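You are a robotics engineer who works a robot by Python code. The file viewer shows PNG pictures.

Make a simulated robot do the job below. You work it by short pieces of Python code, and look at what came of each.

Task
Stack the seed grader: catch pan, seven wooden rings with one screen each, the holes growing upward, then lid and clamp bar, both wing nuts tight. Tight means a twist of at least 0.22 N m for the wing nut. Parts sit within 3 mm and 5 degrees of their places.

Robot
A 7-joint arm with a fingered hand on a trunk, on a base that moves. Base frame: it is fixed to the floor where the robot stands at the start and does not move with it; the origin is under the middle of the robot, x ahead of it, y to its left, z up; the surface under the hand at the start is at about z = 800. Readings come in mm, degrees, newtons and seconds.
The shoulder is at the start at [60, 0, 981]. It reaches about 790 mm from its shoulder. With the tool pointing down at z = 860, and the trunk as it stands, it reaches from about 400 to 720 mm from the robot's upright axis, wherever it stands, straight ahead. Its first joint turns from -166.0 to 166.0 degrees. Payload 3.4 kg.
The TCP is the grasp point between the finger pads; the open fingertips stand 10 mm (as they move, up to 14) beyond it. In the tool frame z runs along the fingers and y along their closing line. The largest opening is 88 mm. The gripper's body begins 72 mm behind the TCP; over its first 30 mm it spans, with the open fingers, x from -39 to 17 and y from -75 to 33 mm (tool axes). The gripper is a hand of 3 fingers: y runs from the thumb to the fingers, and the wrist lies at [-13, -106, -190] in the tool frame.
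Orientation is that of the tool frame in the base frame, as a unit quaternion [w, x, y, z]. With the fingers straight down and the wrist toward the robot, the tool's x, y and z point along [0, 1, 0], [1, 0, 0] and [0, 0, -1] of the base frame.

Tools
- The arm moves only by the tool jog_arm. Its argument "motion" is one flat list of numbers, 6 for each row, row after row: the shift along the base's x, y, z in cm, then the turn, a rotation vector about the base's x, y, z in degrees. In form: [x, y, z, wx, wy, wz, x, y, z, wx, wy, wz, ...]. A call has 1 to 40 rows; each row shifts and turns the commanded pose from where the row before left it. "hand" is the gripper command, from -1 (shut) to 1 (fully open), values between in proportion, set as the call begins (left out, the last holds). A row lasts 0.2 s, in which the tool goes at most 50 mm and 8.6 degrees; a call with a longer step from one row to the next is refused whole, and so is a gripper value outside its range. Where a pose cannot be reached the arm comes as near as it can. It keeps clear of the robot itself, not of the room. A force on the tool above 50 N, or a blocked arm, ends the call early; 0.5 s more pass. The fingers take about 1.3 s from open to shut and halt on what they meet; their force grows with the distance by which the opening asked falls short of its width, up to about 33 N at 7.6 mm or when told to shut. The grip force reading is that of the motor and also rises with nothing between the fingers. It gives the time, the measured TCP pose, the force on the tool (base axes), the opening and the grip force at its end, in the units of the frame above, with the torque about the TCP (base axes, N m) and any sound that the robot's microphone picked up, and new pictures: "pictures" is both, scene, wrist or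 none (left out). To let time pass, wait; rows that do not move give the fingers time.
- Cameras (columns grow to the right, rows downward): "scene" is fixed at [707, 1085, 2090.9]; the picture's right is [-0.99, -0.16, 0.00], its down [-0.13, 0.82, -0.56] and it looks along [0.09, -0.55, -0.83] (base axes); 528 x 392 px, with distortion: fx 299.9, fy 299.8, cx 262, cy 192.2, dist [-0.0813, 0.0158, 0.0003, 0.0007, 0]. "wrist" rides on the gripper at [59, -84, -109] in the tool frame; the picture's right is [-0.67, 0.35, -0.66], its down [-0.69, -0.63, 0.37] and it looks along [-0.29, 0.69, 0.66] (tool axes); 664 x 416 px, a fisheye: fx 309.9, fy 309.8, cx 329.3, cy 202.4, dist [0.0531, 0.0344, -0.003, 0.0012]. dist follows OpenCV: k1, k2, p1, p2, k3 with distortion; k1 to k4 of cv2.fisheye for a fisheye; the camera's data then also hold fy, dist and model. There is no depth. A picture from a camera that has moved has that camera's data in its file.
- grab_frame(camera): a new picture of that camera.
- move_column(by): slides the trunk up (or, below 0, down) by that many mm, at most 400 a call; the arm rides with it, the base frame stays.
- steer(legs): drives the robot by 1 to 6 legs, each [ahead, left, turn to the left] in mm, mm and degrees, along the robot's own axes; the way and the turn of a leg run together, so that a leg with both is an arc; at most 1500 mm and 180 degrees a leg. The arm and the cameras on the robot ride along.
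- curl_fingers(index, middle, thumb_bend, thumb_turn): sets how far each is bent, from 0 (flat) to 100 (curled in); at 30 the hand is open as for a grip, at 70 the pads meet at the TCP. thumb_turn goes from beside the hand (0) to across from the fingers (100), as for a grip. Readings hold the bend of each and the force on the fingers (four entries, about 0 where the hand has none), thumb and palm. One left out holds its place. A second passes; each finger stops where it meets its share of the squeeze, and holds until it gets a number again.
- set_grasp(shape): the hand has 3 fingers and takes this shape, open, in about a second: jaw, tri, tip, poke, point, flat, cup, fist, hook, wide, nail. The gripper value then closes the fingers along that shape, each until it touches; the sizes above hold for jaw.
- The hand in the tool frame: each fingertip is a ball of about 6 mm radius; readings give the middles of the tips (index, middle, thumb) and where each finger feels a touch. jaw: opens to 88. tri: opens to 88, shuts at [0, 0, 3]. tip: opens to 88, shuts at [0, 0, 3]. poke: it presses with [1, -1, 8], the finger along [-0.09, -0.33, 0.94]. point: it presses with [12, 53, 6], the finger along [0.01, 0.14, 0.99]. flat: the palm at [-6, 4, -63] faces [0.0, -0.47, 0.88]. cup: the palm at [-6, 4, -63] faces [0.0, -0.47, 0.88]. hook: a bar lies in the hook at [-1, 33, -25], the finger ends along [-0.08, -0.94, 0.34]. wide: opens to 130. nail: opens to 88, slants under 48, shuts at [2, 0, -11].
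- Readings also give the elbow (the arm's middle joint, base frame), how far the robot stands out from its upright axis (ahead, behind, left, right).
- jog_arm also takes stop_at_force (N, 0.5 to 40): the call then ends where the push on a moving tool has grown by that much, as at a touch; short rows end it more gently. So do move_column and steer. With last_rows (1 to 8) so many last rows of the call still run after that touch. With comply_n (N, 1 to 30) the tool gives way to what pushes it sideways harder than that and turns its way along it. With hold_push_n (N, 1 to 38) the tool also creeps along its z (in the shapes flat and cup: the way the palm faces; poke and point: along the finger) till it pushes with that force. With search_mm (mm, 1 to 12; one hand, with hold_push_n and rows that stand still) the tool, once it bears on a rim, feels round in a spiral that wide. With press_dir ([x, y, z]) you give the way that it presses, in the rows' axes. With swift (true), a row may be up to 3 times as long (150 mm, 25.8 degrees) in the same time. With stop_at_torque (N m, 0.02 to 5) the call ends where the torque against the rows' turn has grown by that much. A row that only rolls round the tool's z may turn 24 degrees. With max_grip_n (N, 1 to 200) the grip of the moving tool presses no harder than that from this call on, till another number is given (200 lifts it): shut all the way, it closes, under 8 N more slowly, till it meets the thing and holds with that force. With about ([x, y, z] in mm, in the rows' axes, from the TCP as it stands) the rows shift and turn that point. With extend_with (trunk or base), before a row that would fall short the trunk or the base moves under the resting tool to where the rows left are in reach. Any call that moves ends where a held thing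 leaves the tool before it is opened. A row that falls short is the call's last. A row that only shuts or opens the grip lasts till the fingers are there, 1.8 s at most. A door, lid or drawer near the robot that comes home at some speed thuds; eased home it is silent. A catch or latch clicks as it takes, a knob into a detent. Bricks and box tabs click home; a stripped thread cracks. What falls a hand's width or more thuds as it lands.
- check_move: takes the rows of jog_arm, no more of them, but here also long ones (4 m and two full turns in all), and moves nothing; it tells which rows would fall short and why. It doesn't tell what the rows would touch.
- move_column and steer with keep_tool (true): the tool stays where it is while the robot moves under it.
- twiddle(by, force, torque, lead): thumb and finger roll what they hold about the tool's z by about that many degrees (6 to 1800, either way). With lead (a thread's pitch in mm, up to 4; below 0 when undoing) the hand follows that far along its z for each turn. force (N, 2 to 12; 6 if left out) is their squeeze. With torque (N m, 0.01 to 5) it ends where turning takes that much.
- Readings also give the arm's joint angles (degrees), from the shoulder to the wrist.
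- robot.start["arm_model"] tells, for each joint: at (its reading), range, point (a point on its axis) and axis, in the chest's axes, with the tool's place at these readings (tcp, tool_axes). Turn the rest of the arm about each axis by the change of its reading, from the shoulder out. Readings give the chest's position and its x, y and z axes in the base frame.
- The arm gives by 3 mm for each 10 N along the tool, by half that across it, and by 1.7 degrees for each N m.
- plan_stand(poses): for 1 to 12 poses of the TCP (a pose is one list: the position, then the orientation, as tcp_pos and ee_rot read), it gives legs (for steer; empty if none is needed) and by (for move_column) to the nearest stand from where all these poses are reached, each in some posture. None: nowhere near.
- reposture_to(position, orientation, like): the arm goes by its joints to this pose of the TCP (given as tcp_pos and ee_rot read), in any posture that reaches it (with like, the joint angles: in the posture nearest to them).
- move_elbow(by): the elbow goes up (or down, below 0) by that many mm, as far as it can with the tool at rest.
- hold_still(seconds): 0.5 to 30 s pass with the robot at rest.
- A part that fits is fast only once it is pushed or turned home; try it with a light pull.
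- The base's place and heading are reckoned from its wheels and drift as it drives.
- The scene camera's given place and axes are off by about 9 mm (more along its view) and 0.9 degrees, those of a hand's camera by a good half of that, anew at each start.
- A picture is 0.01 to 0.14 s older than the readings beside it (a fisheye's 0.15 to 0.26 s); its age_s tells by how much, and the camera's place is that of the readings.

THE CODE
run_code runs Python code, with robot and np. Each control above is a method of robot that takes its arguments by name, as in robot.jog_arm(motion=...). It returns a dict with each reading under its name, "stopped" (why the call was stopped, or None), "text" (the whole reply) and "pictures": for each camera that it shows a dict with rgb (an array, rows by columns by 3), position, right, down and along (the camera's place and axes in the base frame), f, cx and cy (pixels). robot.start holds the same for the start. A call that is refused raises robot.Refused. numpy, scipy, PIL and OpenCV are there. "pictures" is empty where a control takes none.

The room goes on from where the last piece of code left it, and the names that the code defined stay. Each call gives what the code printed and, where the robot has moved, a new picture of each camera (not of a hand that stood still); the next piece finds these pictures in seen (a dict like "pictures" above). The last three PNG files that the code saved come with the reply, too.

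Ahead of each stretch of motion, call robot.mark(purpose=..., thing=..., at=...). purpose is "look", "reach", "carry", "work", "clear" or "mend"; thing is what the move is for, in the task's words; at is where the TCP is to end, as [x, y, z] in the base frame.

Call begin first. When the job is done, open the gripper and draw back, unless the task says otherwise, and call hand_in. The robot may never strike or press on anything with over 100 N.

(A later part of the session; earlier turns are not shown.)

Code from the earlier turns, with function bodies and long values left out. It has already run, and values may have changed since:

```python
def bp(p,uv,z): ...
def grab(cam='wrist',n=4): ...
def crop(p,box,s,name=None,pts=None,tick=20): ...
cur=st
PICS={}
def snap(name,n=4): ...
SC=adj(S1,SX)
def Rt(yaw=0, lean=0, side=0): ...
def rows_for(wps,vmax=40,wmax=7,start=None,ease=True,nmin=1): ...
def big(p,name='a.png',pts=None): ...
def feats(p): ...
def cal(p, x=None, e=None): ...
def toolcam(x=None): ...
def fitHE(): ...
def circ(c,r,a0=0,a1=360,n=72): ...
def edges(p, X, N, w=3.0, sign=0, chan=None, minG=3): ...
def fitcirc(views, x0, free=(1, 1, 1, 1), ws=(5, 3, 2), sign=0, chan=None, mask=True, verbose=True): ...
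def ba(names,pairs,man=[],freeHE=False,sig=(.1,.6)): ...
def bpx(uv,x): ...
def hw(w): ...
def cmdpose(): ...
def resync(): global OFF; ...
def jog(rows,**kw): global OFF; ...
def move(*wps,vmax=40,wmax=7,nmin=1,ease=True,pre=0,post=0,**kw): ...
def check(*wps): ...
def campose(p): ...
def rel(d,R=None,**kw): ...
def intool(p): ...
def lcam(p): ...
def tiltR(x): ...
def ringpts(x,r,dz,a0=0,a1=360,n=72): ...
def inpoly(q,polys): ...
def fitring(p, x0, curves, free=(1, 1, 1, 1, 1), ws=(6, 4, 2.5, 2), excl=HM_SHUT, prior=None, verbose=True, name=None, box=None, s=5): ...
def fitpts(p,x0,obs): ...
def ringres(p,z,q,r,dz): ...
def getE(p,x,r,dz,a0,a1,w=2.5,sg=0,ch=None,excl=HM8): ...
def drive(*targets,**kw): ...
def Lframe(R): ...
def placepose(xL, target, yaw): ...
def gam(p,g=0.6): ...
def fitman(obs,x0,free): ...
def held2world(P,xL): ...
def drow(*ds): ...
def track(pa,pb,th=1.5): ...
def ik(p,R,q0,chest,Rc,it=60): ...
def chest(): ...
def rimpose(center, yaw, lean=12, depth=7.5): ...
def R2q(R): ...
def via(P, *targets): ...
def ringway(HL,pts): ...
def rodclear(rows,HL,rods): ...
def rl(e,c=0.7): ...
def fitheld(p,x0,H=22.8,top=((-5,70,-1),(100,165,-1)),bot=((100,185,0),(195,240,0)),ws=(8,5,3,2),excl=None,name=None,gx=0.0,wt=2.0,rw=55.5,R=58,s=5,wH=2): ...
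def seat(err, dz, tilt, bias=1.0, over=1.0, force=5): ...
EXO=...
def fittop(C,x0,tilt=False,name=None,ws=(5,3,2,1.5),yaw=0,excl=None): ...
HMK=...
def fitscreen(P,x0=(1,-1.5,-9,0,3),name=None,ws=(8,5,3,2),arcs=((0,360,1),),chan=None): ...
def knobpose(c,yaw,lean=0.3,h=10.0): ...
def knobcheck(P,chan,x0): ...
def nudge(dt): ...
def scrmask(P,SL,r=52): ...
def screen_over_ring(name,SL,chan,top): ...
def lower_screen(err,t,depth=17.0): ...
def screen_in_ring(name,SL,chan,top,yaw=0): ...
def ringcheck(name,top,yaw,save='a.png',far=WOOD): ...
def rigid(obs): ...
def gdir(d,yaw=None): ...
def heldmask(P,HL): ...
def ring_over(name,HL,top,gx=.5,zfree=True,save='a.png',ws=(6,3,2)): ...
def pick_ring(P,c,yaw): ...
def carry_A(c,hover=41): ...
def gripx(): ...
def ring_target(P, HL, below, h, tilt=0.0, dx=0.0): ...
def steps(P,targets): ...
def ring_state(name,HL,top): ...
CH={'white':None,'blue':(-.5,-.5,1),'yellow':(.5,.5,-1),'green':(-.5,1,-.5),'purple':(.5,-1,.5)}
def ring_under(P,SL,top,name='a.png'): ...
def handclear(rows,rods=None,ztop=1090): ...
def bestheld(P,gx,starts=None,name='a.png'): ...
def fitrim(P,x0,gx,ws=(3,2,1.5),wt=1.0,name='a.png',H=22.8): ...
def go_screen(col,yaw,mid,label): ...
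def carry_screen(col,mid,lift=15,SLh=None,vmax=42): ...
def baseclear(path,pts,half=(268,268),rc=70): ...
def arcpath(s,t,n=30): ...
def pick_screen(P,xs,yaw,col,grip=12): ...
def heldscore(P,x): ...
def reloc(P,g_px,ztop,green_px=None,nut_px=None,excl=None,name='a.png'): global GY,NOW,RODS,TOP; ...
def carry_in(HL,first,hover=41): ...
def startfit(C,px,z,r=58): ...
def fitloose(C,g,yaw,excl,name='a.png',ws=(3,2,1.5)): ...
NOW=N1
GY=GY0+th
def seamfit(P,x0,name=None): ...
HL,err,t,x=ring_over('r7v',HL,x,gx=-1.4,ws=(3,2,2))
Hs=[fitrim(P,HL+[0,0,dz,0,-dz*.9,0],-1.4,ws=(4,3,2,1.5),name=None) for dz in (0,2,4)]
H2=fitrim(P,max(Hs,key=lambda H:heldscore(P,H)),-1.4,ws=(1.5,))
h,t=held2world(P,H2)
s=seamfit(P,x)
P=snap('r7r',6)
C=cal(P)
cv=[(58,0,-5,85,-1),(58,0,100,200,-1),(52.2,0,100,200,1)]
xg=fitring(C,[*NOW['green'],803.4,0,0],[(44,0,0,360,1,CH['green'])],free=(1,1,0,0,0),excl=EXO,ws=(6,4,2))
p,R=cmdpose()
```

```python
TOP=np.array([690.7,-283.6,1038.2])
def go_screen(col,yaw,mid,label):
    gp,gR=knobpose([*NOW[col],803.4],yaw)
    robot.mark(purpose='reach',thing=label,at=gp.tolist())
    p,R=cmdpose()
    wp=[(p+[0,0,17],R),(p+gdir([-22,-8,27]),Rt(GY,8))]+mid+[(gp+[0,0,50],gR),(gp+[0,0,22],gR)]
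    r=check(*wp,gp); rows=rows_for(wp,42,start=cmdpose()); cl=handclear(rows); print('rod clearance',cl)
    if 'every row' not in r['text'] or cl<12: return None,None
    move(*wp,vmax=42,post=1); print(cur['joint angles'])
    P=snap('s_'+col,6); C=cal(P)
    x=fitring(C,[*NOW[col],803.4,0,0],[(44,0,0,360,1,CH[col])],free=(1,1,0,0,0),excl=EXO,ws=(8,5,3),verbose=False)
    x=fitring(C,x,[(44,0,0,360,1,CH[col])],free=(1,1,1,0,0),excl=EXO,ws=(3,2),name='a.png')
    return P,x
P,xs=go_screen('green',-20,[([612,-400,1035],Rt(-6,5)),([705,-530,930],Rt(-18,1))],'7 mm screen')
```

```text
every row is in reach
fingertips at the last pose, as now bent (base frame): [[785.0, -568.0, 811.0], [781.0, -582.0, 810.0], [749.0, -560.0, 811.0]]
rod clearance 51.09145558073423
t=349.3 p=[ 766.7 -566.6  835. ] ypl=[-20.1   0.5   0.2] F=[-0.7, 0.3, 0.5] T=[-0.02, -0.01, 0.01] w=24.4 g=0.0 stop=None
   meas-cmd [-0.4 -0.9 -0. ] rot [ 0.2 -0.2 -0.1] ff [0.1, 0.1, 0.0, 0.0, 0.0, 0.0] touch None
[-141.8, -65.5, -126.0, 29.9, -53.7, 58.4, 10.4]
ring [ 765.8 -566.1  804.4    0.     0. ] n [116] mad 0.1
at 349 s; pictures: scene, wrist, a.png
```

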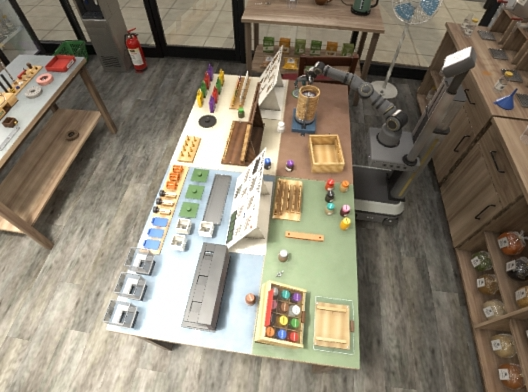

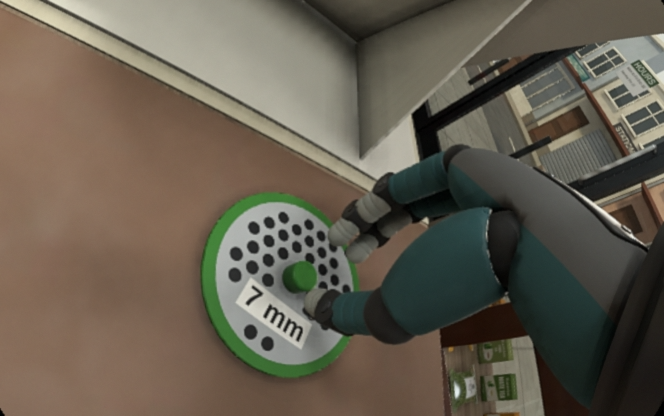

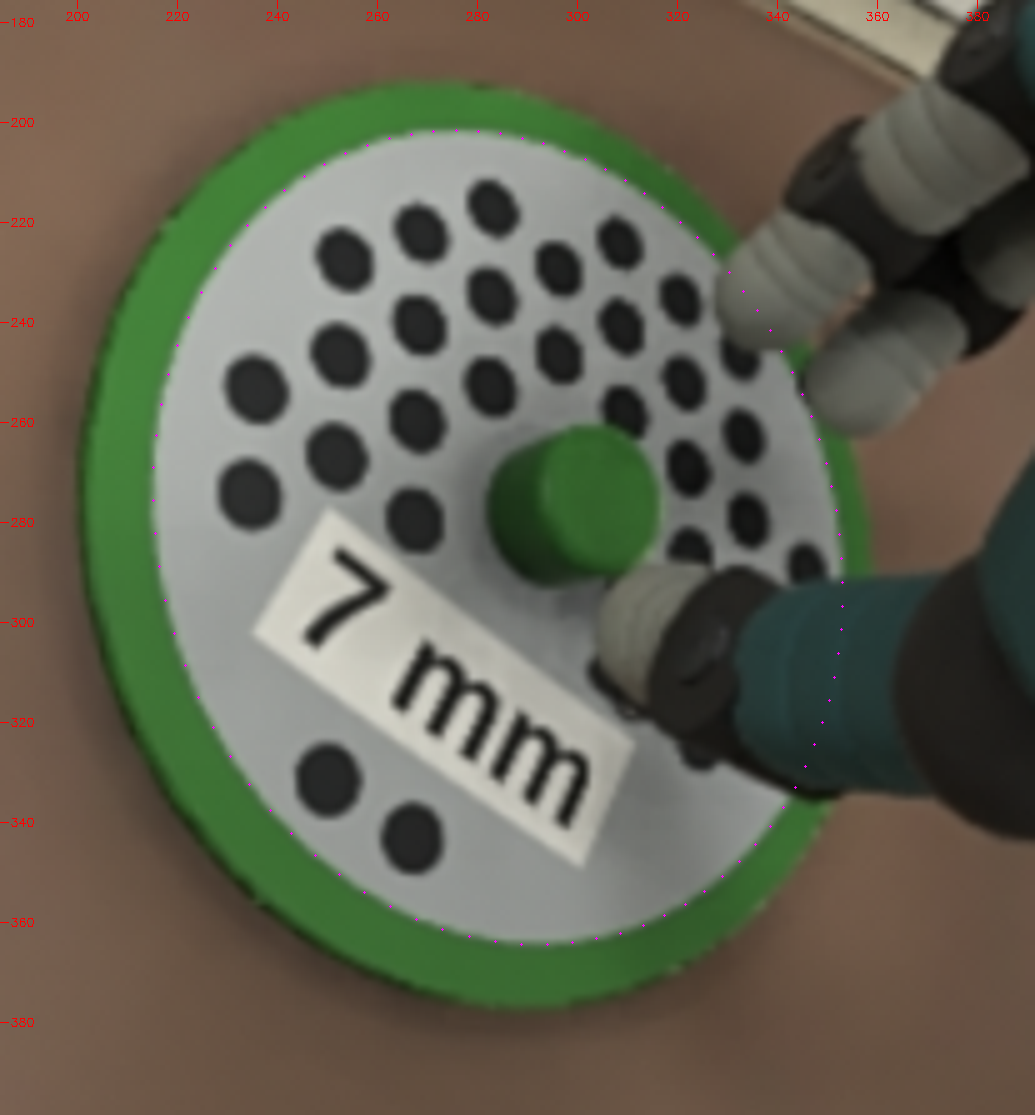

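```python
KT=np.array([0.3,0.6,10.6])
R=Rt(-20,0.3); gp=np.array(xs[:3])-R@(KT+[0,0,-.4])
move(*via(P,(gp+[0,0,8],R),gp),vmax=14,post=2)
Q=snap('k_green',6); x,k=knobcheck(Q,CH['green'],xs); d=k-KT; print(d); SL=None
if -0.8<d[0]<1.0 and abs(d[1])<2.5 and -1.1<d[2]<0.8 and cur['contact_force'][2]<3:
    jog([[0]*6]*3,hand=-1,max_grip_n=12); print(cur['fingertips'])
    Q=snap('g_green',6); SL=fitscreen(Q,(0,0,-10.5,0,1),chan=CH['green'],ws=(5,3,2))
```

```text
t=350.4 p=[ 765.  -565.8  816. ] ypl=[-20.1   0.5   0.2] F=[0.5, -0.8, 0.3] T=[0.0, 0.01, 0.02] w=24.4 g=0.0 stop=None
   meas-cmd [-0.8 -2.3  1.2] rot [ 0.2 -0.2 -0.1] ff [0.0, 0.1, 0.1, 0.1, 0.1, 0.1] touch None
screen [ 766.  -564.6  802.5] in tool [-0.3  0.8 12.9] [[4.3, 17.7, 2.7], [-8.8, 19.1, 4.4], [-0.7, -19.0, 2.8]]
[-0.6  0.2  2.3]
at 350 s; pictures: scene, wrist
```

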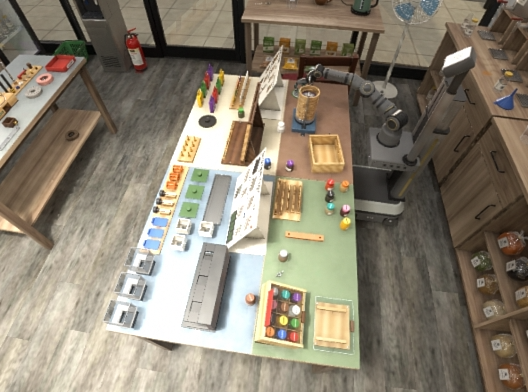

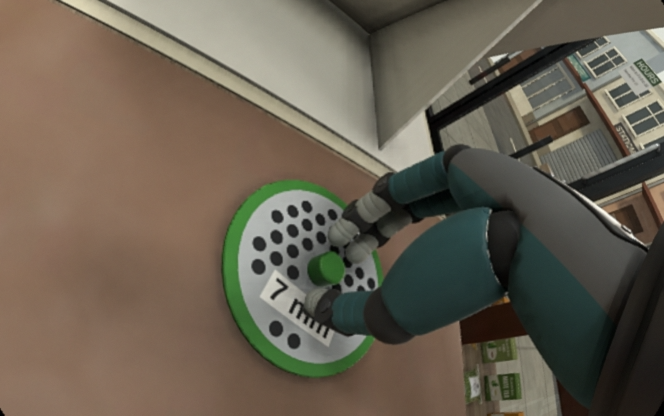

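```python
dd=cmdpose()[1]@np.array([-.3,0,2.2]); jog([[*(dd/10),0,0,0],[0]*6])
Q=snap('k_green',6); x,k=knobcheck(Q,CH['green'],xs); d=k-KT; print(d); SL=None
if -1.0<d[0]<1.0 and abs(d[1])<2.5 and -1.2<d[2]<0.9 and cur['contact_force'][2]<3:
    jog([[0]*6]*3,hand=-1,max_grip_n=12); print(cur['fingertips'])
    Q=snap('g_green',6); SL=fitscreen(Q,(0,0,-10.5,0,1),chan=CH['green'],ws=(5,3,2))
```

```text
t=351.2 p=[ 765.5 -566.2  815.5] ypl=[-20.1   0.5   0.2] F=[-0.5, -0.5, 0.4] T=[-0.01, -0.03, -0.03] w=24.4 g=0.0 stop=None
   meas-cmd [-0.2 -2.4  2.9] rot [ 0.2 -0.2 -0.1] ff [0.0, 0.0, 0.0, 0.1, 0.0, 0.1] touch None
screen [ 767.  -565.9  804. ] in tool [ 0.   0.6 10.6] [[4.3, 17.7, 2.7], [-8.8, 19.1, 4.4], [-0.7, -19.0, 2.8]]
[-0.3 -0.  -0. ]
t=352.8 p=[ 765.7 -566.2  815.3] ypl=[-20.1   0.5   0.2] F=[-0.3, -0.5, 0.2] T=[-0.02, -0.01, 0.0] w=8.7 g=10.7 stop=None
   meas-cmd [-0.  -2.4  2.7] rot [ 0.2 -0.2 -0.1] ff [6.8, 2.2, 0.0, 0.0, 9.8, 0.1] touch [[4.1, 8.0, 3.2], [-6.1, 6.3, 3.3], [0.1, -6.4, 2.0]]
[[6.0, 9.7, 3.1], [-9.2, 8.4, 2.8], [-0.3, -10.9, 1.5]]
ring [ 0.3 -0.5 -9.7 -0.7  1.1] n [101] mad 0.06
at 353 s; pictures: scene, wrist
```

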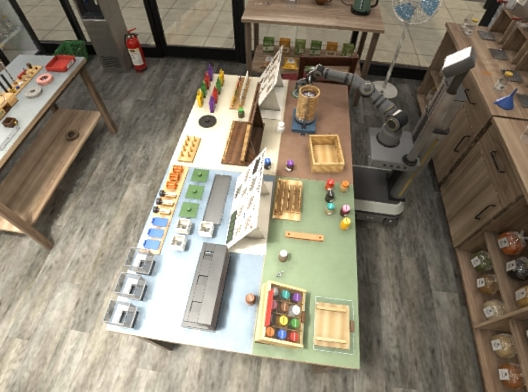

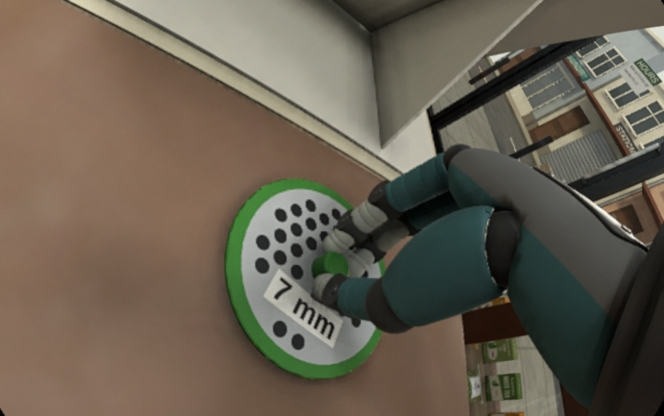

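```python
robot.mark(purpose='carry',thing='7 mm screen',at=[691,-284,1031])
ok=carry_screen('green',[([715,-535,910],-18),([625,-430,1025],-8)],SLh=np.array([0,-.3,-9.7,-.7,1.5]))
if ok:
    P=snap('g_over',6); SL=fitscreen(P,SL,chan=CH['green'],ws=(6,3,2)); err,t,x=ring_under(P,SL,TOP)
```

```text
15 20.737684219518314 48.91264800716336
every row is in reach
fingertips at the last pose, as now bent (base frame): [[699.0, -275.0, 1055.0], [699.0, -292.0, 1054.0], [679.0, -283.0, 1055.0]]
t=356.5 p=[ 691.3 -279.7 1057.2] ypl=[4.9 1.7 1. ] F=[0.1, -0.7, -0.1] T=[-0.04, 0.0, -0.01] w=6.4 g=8.9 stop=None
   meas-cmd [0.6 1.7 0.3] rot [ 0.3 -0.2  0. ] ff [7.3, 4.2, 0.0, 0.1, 8.2, 0.0] touch [[2.8, 8.0, 3.9], [-6.5, 6.1, 2.8], [-0.9, -6.5, 2.6]]
[-159.1, -40.0, -114.7, 34.7, -49.4, 80.4, 12.4] [[4.7, 10.2, 3.7], [-9.9, 8.4, 4.1], [-0.3, -10.9, 1.5]]
ring [ 0.2 -0.9 -9.2 -1.4  2.9] n [100] mad 0.06
ring [ 692.1 -283.4 1038.9    0.     0. ] n [6, 56] mad 0.15
held [ 692.9 -281.4 1048.9] [-0.6  1. ] ring [ 692.1 -283.4 1038.9] err [ -0.8  -2.  -10. ]
at 356 s; pictures: scene, wrist, a.png
```

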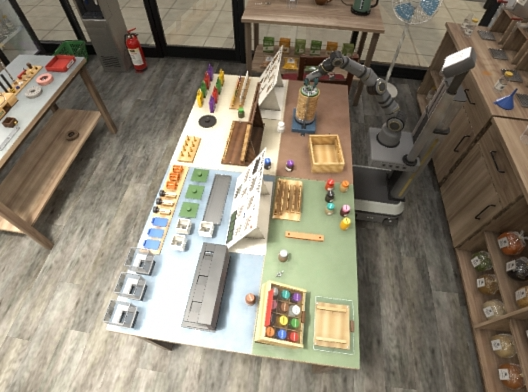

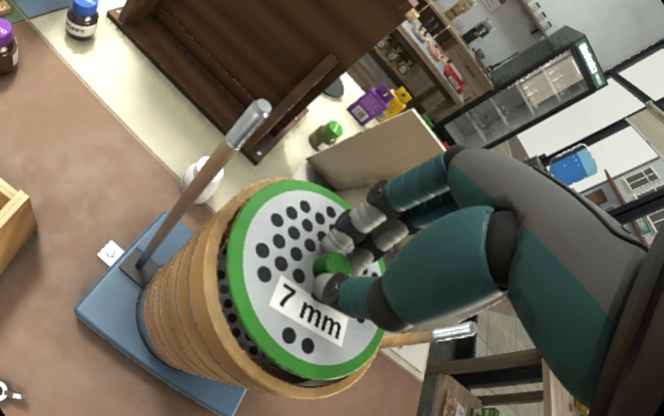

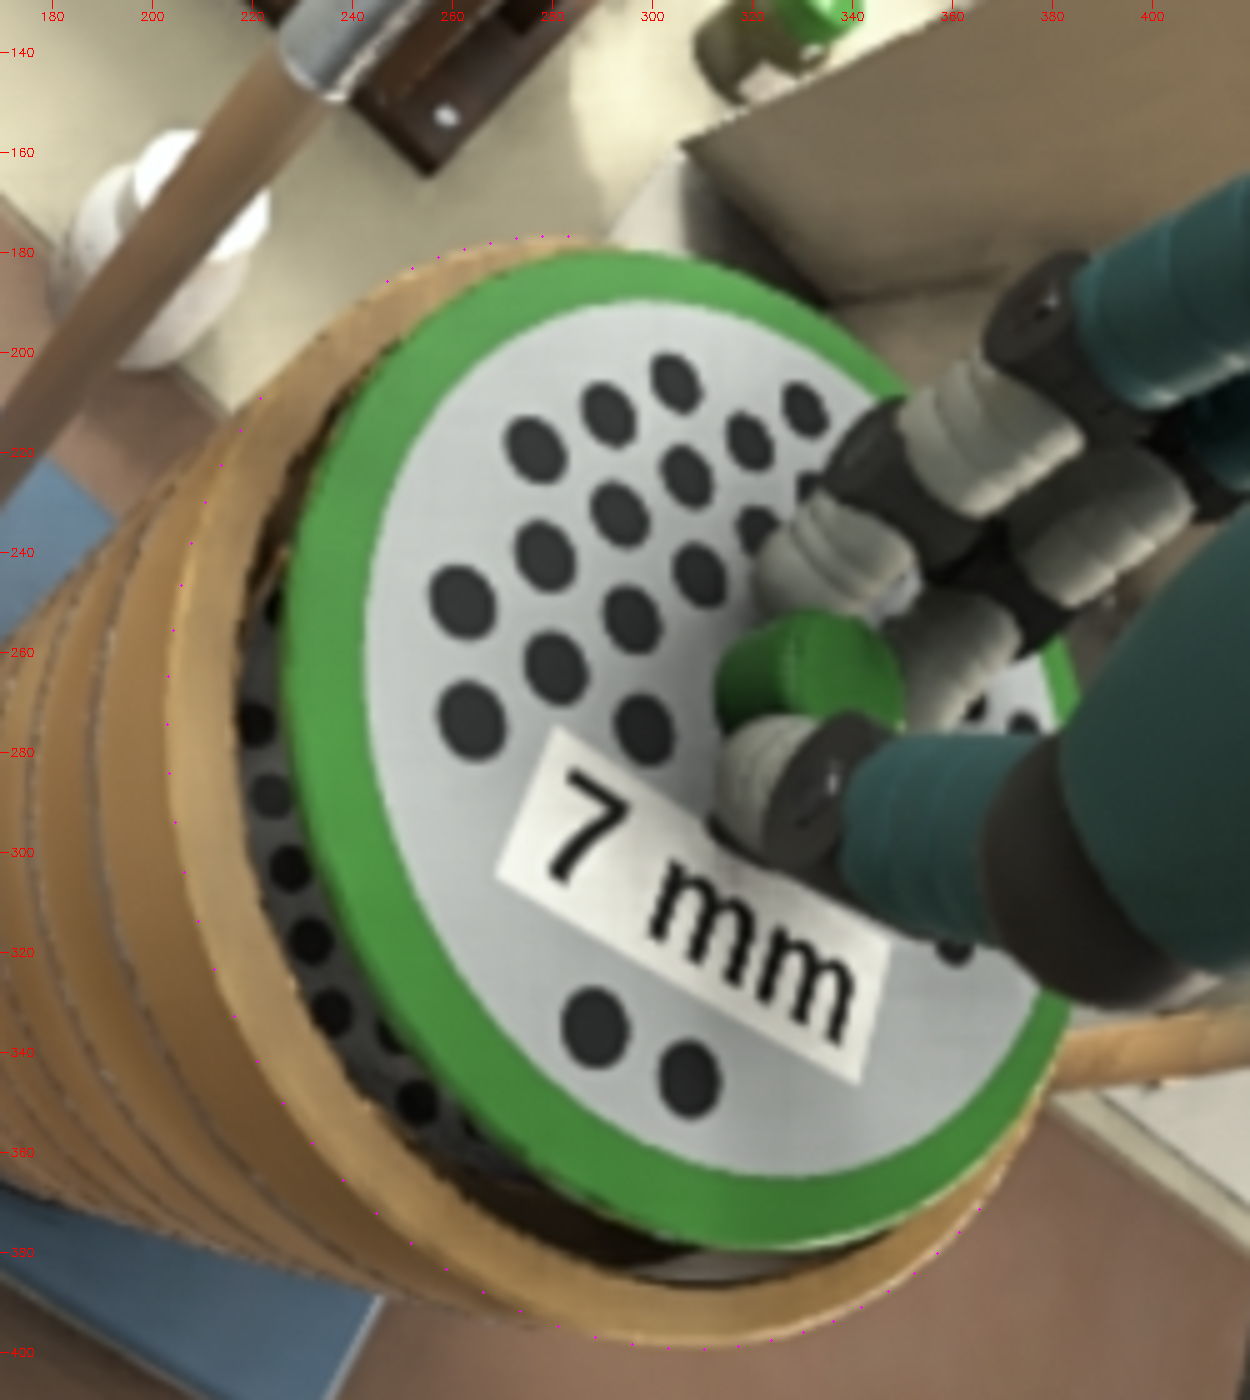

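```python
lower_screen(err*[.8,.8,1],t)
SL,err,t,x=screen_in_ring('g_in',SL,CH['green'],x)
```

```text
t=358.6 p=[ 689.  -284.4 1030.4] ypl=[4.8 2.8 1.5] F=[1.8, -0.7, 2.1] T=[0.01, 0.01, -0.01] w=7.4 g=9.0 stop=None
   meas-cmd [-1.  -1.4  2.5] rot [ 0.3 -0.2 -0. ] ff [7.4, 4.5, 0.0, 0.0, 9.0, 0.0] touch [[2.3, 6.8, 4.6], [-7.4, 5.9, 4.1], [-1.1, -7.6, 2.7]]
ring [-0.3 -1.6 -9.4 -1.7  2.9] n [36, 17] mad 0.1
ring [ 691.5 -284.4 1039.9    0.     0. ] n [3, 34, 21] mad 0.61
held [ 690.2 -287.  1020.8] [-0.   0.1] ring [ 691.5 -284.4 1039.9] err [ 1.2  2.6 19.1]
at 359 s; pictures: scene, wrist, a.png
```

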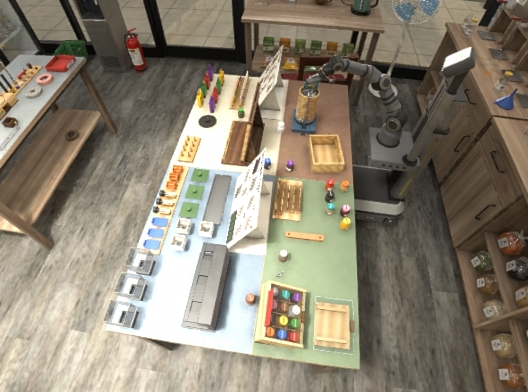

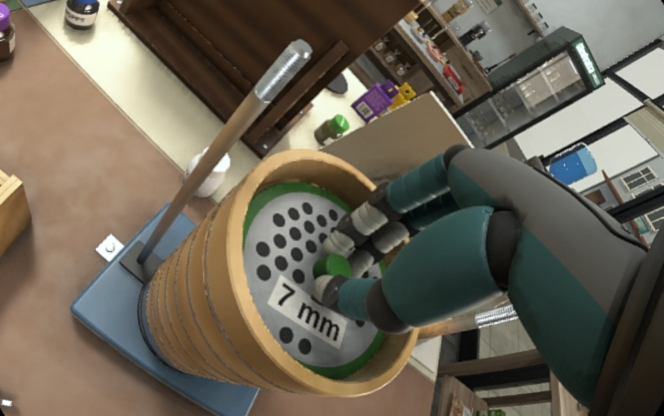

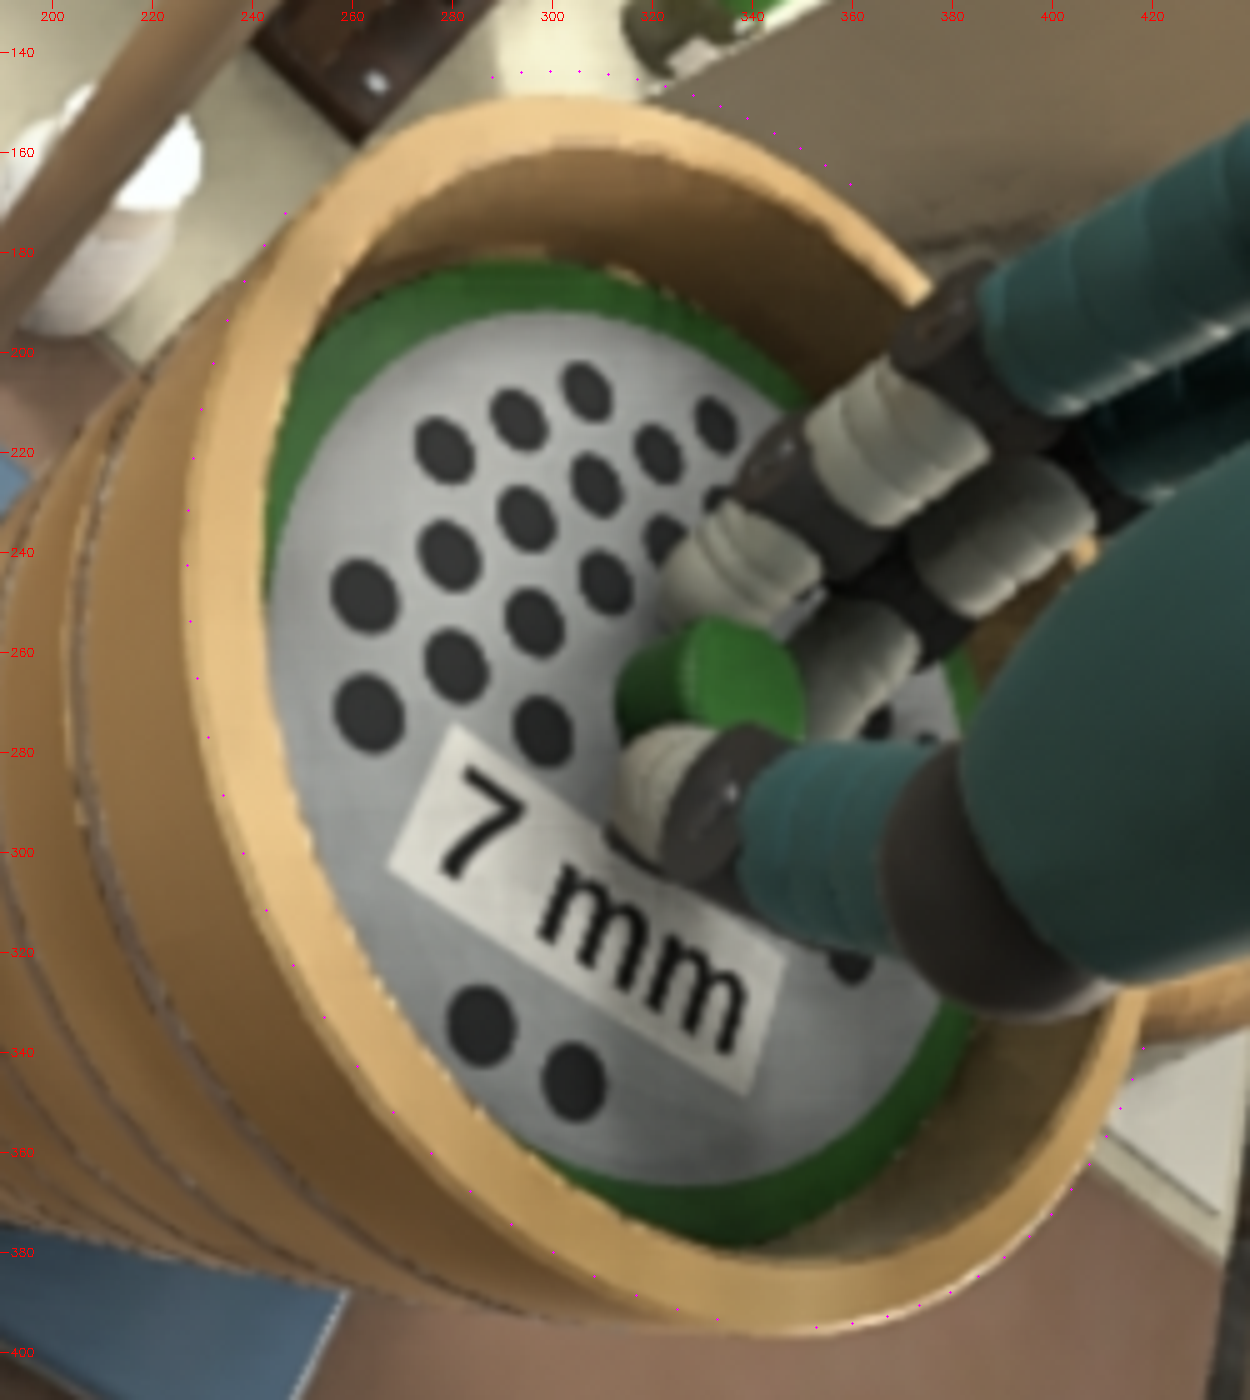

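```python
P=PICS['g_in']; C=cal(P); h,t=held2world(P,SL)
x=fitring(C,[691,-286,1038,0,0],[(58,0,20,70,-1),(58,0,100,200,-1),(58,0,210,265,0),(52.2,0,20,200,1)],free=(1,1,1,0,0),excl=HMK,ws=(3,2,1.5)); print(x[:3]-h)
# initial (table) frame -> current frame
def setT(p_init,p_now,dth):
    global TR
    a=np.radians(dth); R=np.array([[np.cos(a),-np.sin(a)],[np.sin(a),np.cos(a)]]); TR=(R,np.array(p_now[:2])-R@np.array(p_init[:2]),dth)
def T(p):
    q=TR[0]@np.array(p[:2],float)+TR[1]
    return (round(q[0],1),round(q[1],1),p[2]+TR[2]) if len(p)>2 else q
def Ti(p): return TR[0].T@(np.array(p[:2],float)-TR[1])
setT((343,962),(313.9,986),3.4-1.4); C1=cal(PICS['t1'])
for q in bp(C1,[[266,66],[229,26],[288,56]],0): print('chair leg',Ti(q))
for q in bp(C1,[[122,72],[0,123]],0): print('stand',Ti(q))
for q in bp(C1,[[244,199],[248,205]],0): print('far leg',Ti(q))
S=grab('scene',6); S2=dict(SC); S2['rgb']=S['rgb']; crop(S,(140,50,270,230),7,'b.png')
print('lid',bp(S2,[[207.5,121.5]],806),'edge',bp(S2,[[195,72],[173,140],[105,328]],800))
```

```text
ring [ 691.2 -285.8 1037.6    0.     0. ] n [14, 34, 21, 72] mad 0.28
[ 1.   1.2 16.8]
chair leg [2281.9 1545.7]
chair leg [2263.2 1951.5]
chair leg [2665.3 1565.7]
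stand [1243.4 1807.5]
stand [ 654.8 1789.8]
far leg [1299.1  961.6]
far leg [1292.   927.9]
lid [1264.5 -267.7  806. ] edge [[1505.2 -788.2  800. ]
 [1431.3  -83.   800. ]
 [1371.   985.7  800. ]]
at 359 s; pictures: b.png
```

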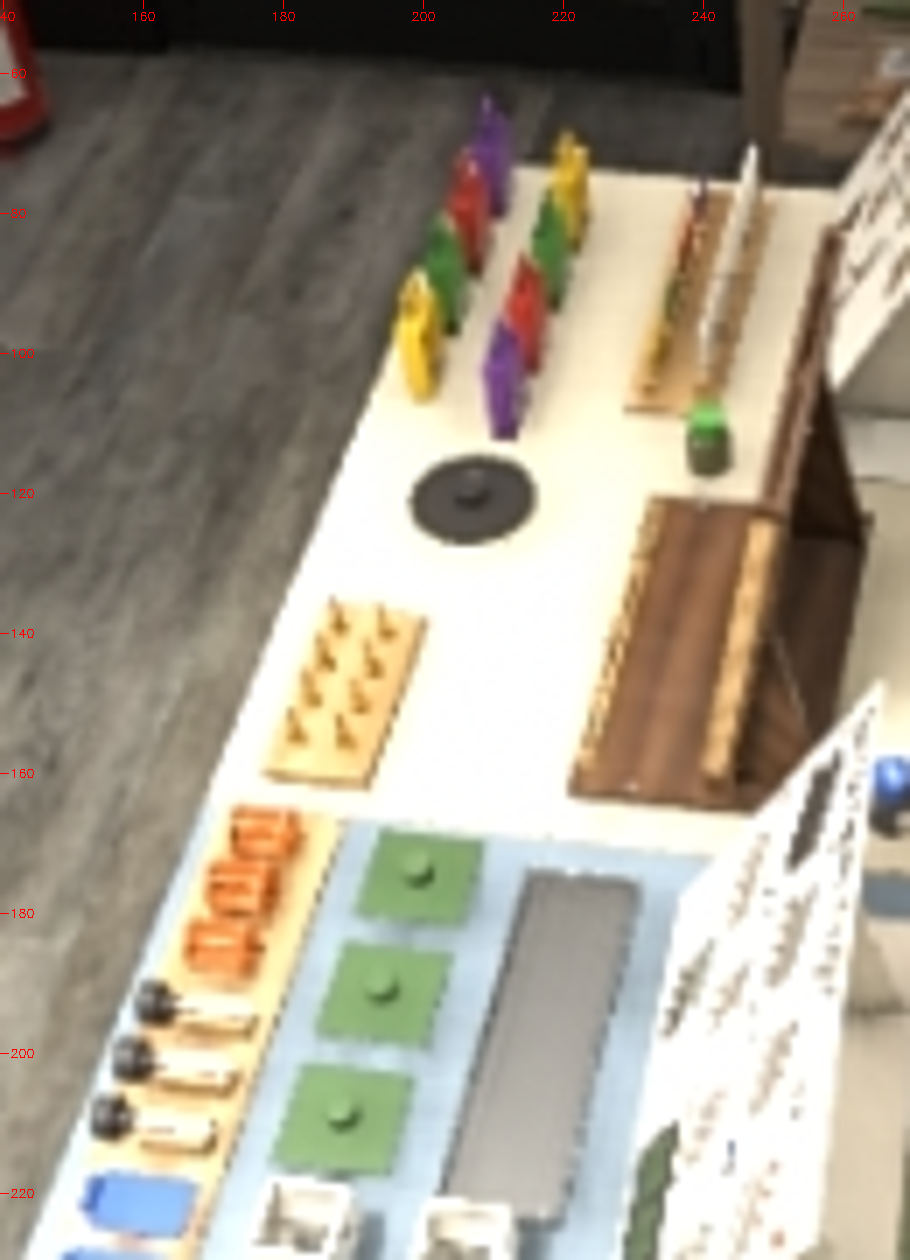

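```python
setT((670,-372),(691,-284),GY-1.4)
p,R=cmdpose(); bx,by,bh=cur['robot x, y, heading']
robot.mark(purpose='clear',thing='7 mm screen',at=[505,-315,1065])
trav=np.r_[bx,by,0]+gdir([415,0,1062],bh)
wp=[(p+gdir([-10,0,40]),Rt(GY,4)),(p+gdir([-90,-8,45]),Rt(GY,5)),(trav,Rt(bh,5))]
r=check((p+[0,0,8],R),*wp)
if 'every row' in r['text']:
    jog(np.vstack([np.zeros((2,6)),[[0,0,.8,0,0,0]]]),hand=hw(27))
    move(*wp,vmax=42,post=1); Pq=snap('g_done',6); print(cur['joint angles'],cur['stands out']); crop(Pq,(190,20,460,330),4,'b.png')
    robot.mark(purpose='reach',thing='lid',at=[*T((1265,-268)).tolist(),818])
    drive(T((-15,1010,1.4)))
    P=snap('u1',4); big(P,'a.png')
```

```text
every row is in reach
fingertips at the last pose, as now bent (base frame): [[511.0, -313.0, 1058.0], [510.0, -328.0, 1058.0], [489.0, -321.0, 1058.0]]
t=360.7 p=[ 690.2 -285.8 1037.2] ypl=[4.8 2.7 1.6] F=[-0.2, -0.8, -0.3] T=[0.01, 0.01, 0.02] w=27.7 g=0.0 stop=None
   meas-cmd [ 0.2 -2.8  1.3] rot [ 0.4 -0.1 -0. ] ff [0.0, 0.1, 0.1, 0.0, 0.1, 0.1] touch None
t=362.8 p=[ 500.  -320.6 1062.7] ypl=[ 3.6  5.4 -0.1] F=[-0.2, 0.4, 0.0] T=[0.01, 0.01, 0.0] w=27.1 g=0.0 stop=None
   meas-cmd [-1.5 -3.6  2. ] rot [-0.1 -0.4  0.2] ff [0.0, 0.0, 0.0, 0.0, 0.1, 0.1] touch None
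[-64.8, -34.1, -38.0, 98.7, -38.8, 69.4, 25.1] [462.0, 270.0, 266.0, 272.0]
[[-63.2, 1404.6, 1.51]]
t=369.5 p=[ 355.1 1034.5 1062.2] ypl=[ 4.7  5.4 -0.1] F=[0.7, 0.0, -0.3] T=[0.02, -0.02, -0.01] w=27.1 g=0.0 stop=None
   base [-56.3, 999.0, 4.5] [461.0, 269.0, 266.0, 274.0] [-64.8, -34.1, -38.0, 98.6, -38.8, 69.6, 25.1]
at 370 s; pictures: scene, wrist, b.png, a.png
```

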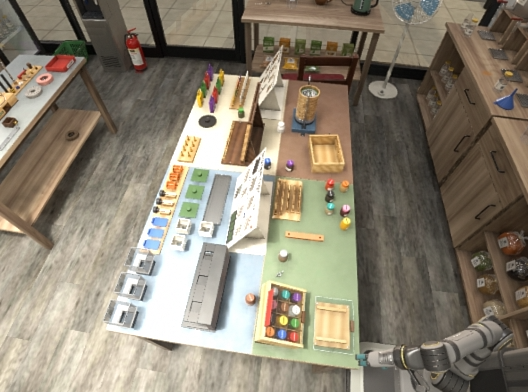

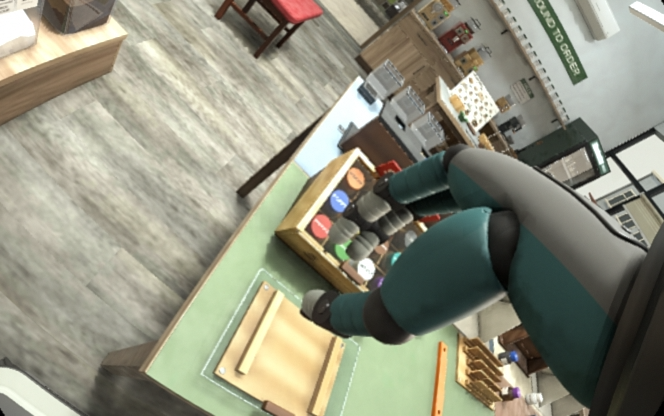

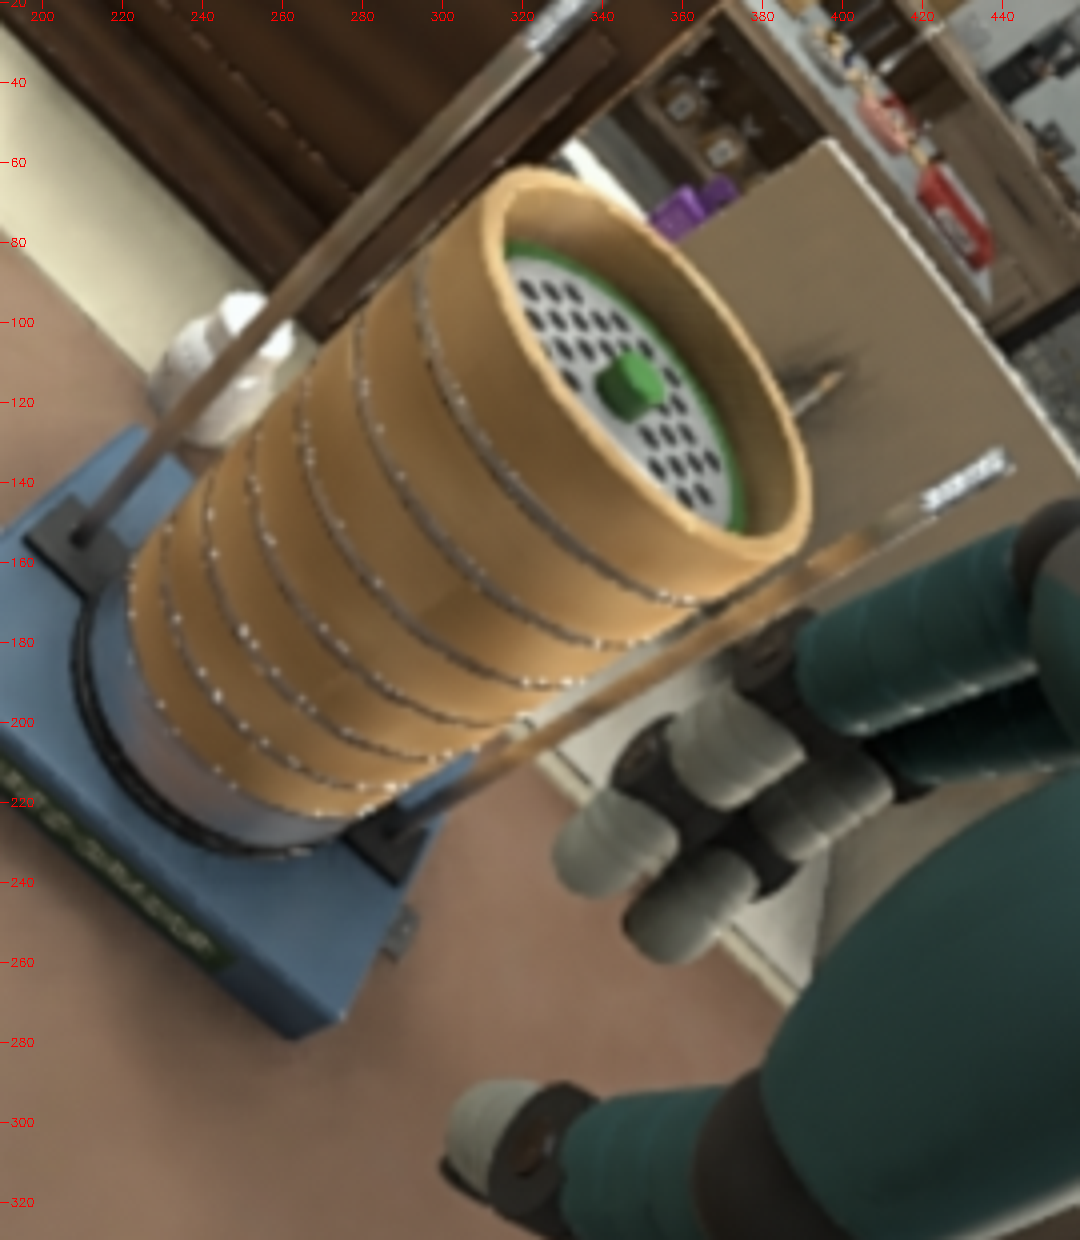

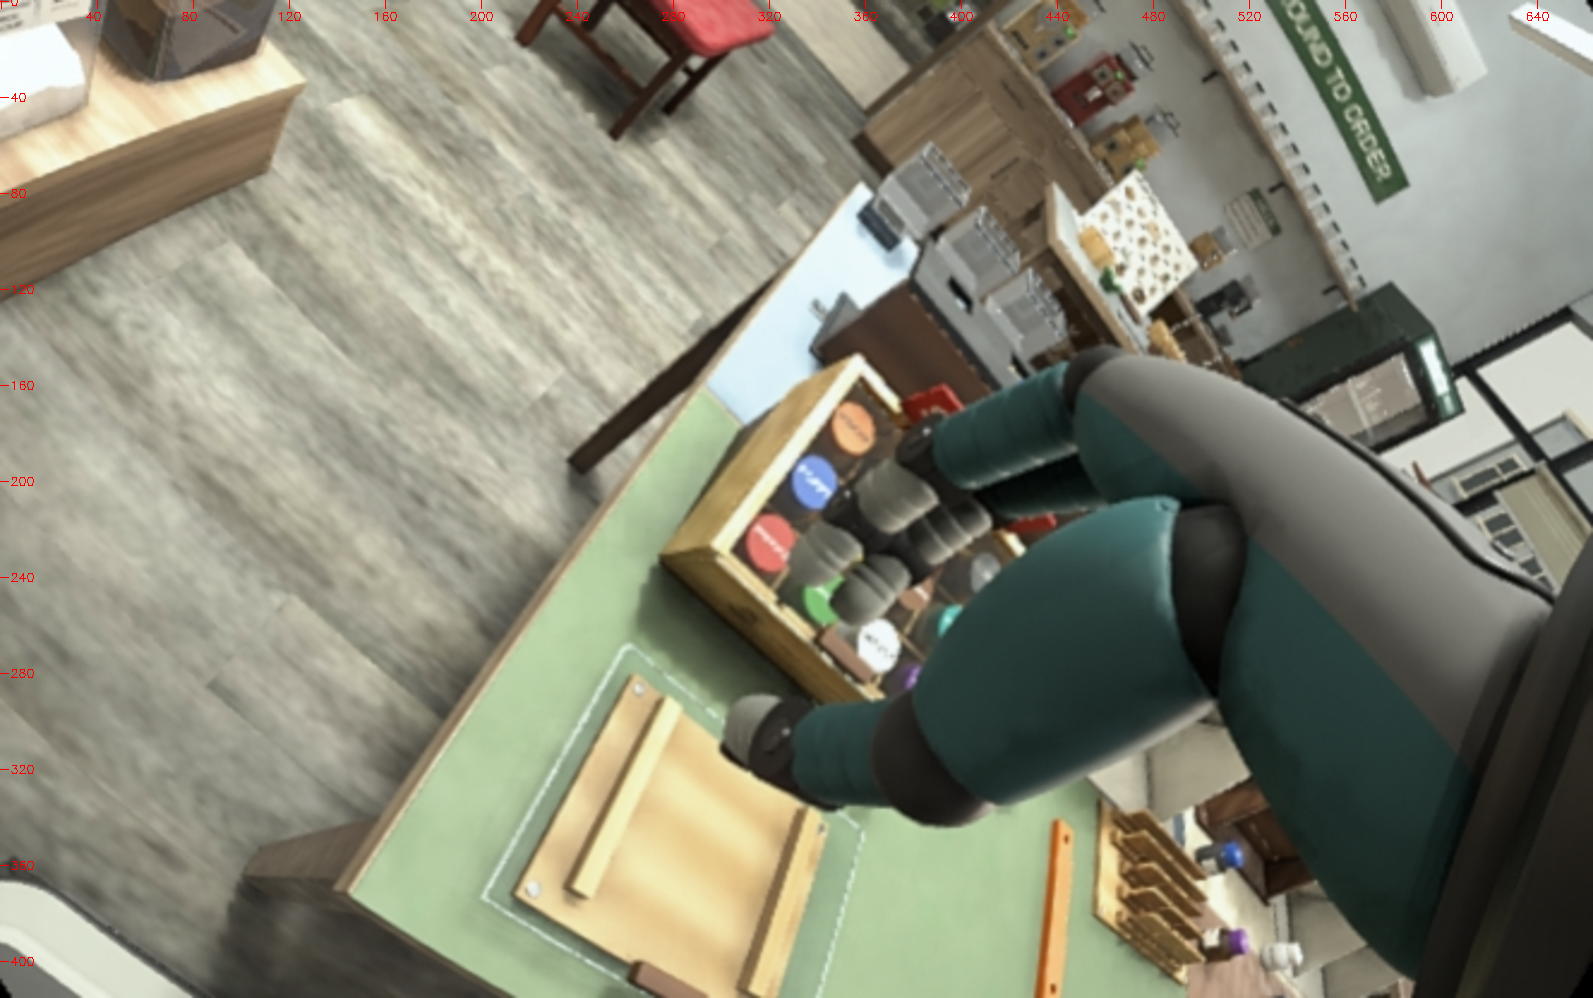

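```python
C=cal(P); cn=bp(C,[[146,372],[359,76],[295,161]],800); th=np.degrees(np.arctan2(*(cn[1]-cn[0])[[1,0]])); print(cn,th)
setT((343,962),cn[0],th-1.7); print('base in table frame',Ti(cur['robot x, y, heading']),cur['robot x, y, heading'][2]-TR[2])
LEG=[(362,938),(405,943),(363,893),(1299,962),(1345,962),(1345,915)]
obst=[T(q) for q in LEG]+[T((x,1780+x*.025)) for x in range(20,1260,40)]
t=T((380,1378,-88.6)); print(t,baseclear(arcpath(cur['robot x, y, heading'],t),obst))
if abs(th-4.9)<2 and baseclear(arcpath(cur['robot x, y, heading'],t),obst)>50:
    drive(t); print(Ti(cur['robot x, y, heading']),cur['robot x, y, heading'][2]-TR[2])
    r=drive(T((1345,1400,-88.6))); print(Ti(cur['robot x, y, heading']),cur['robot x, y, heading'][2]-TR[2])
    P=snap('u2',4); big(P,'a.png')
```

```text
[[ 304.6 1021.4  800. ]
 [1310.  1116.   800. ]
 [ 723.3 1057.3  800. ]] 5.37224383922361
base in table frame [-18.6 962.7] 0.8277561607763904
(np.float64(314.9), np.float64(1439.0), np.float64(-84.92775616077638)) 112.22332751646758
[[-0.7, 638.5, -89.43]]
t=373.7 p=[ 345.1 1034.2 1063. ] ypl=[-85.    5.4  -0. ] F=[1.0, 0.7, -0.1] T=[0.0, 0.03, 0.01] w=27.1 g=0.0 stop=None
   base [310.3, 1445.1, -85.2] [461.0, 275.0, 274.0, 280.0] [-64.8, -34.1, -38.0, 98.6, -38.8, 69.5, 25.1]
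[ 375.8 1384.4] -88.87224383922361
[[5.8, 969.3, 0.27]]
t=378.9 p=[1327.7 1113.2 1062. ] ypl=[-84.6   5.4  -0.1] F=[0.0, -0.4, 0.1] T=[0.02, 0.02, 0.0] w=27.1 g=0.0 stop=None
   base [1287.8, 1521.1, -84.9] [461.0, 274.0, 267.0, 280.0] [-64.8, -34.1, -38.0, 98.6, -38.8, 69.6, 25.1]
[1356.2 1397.7] -88.57224383922362
at 379 s; pictures: scene, wrist, a.png
```

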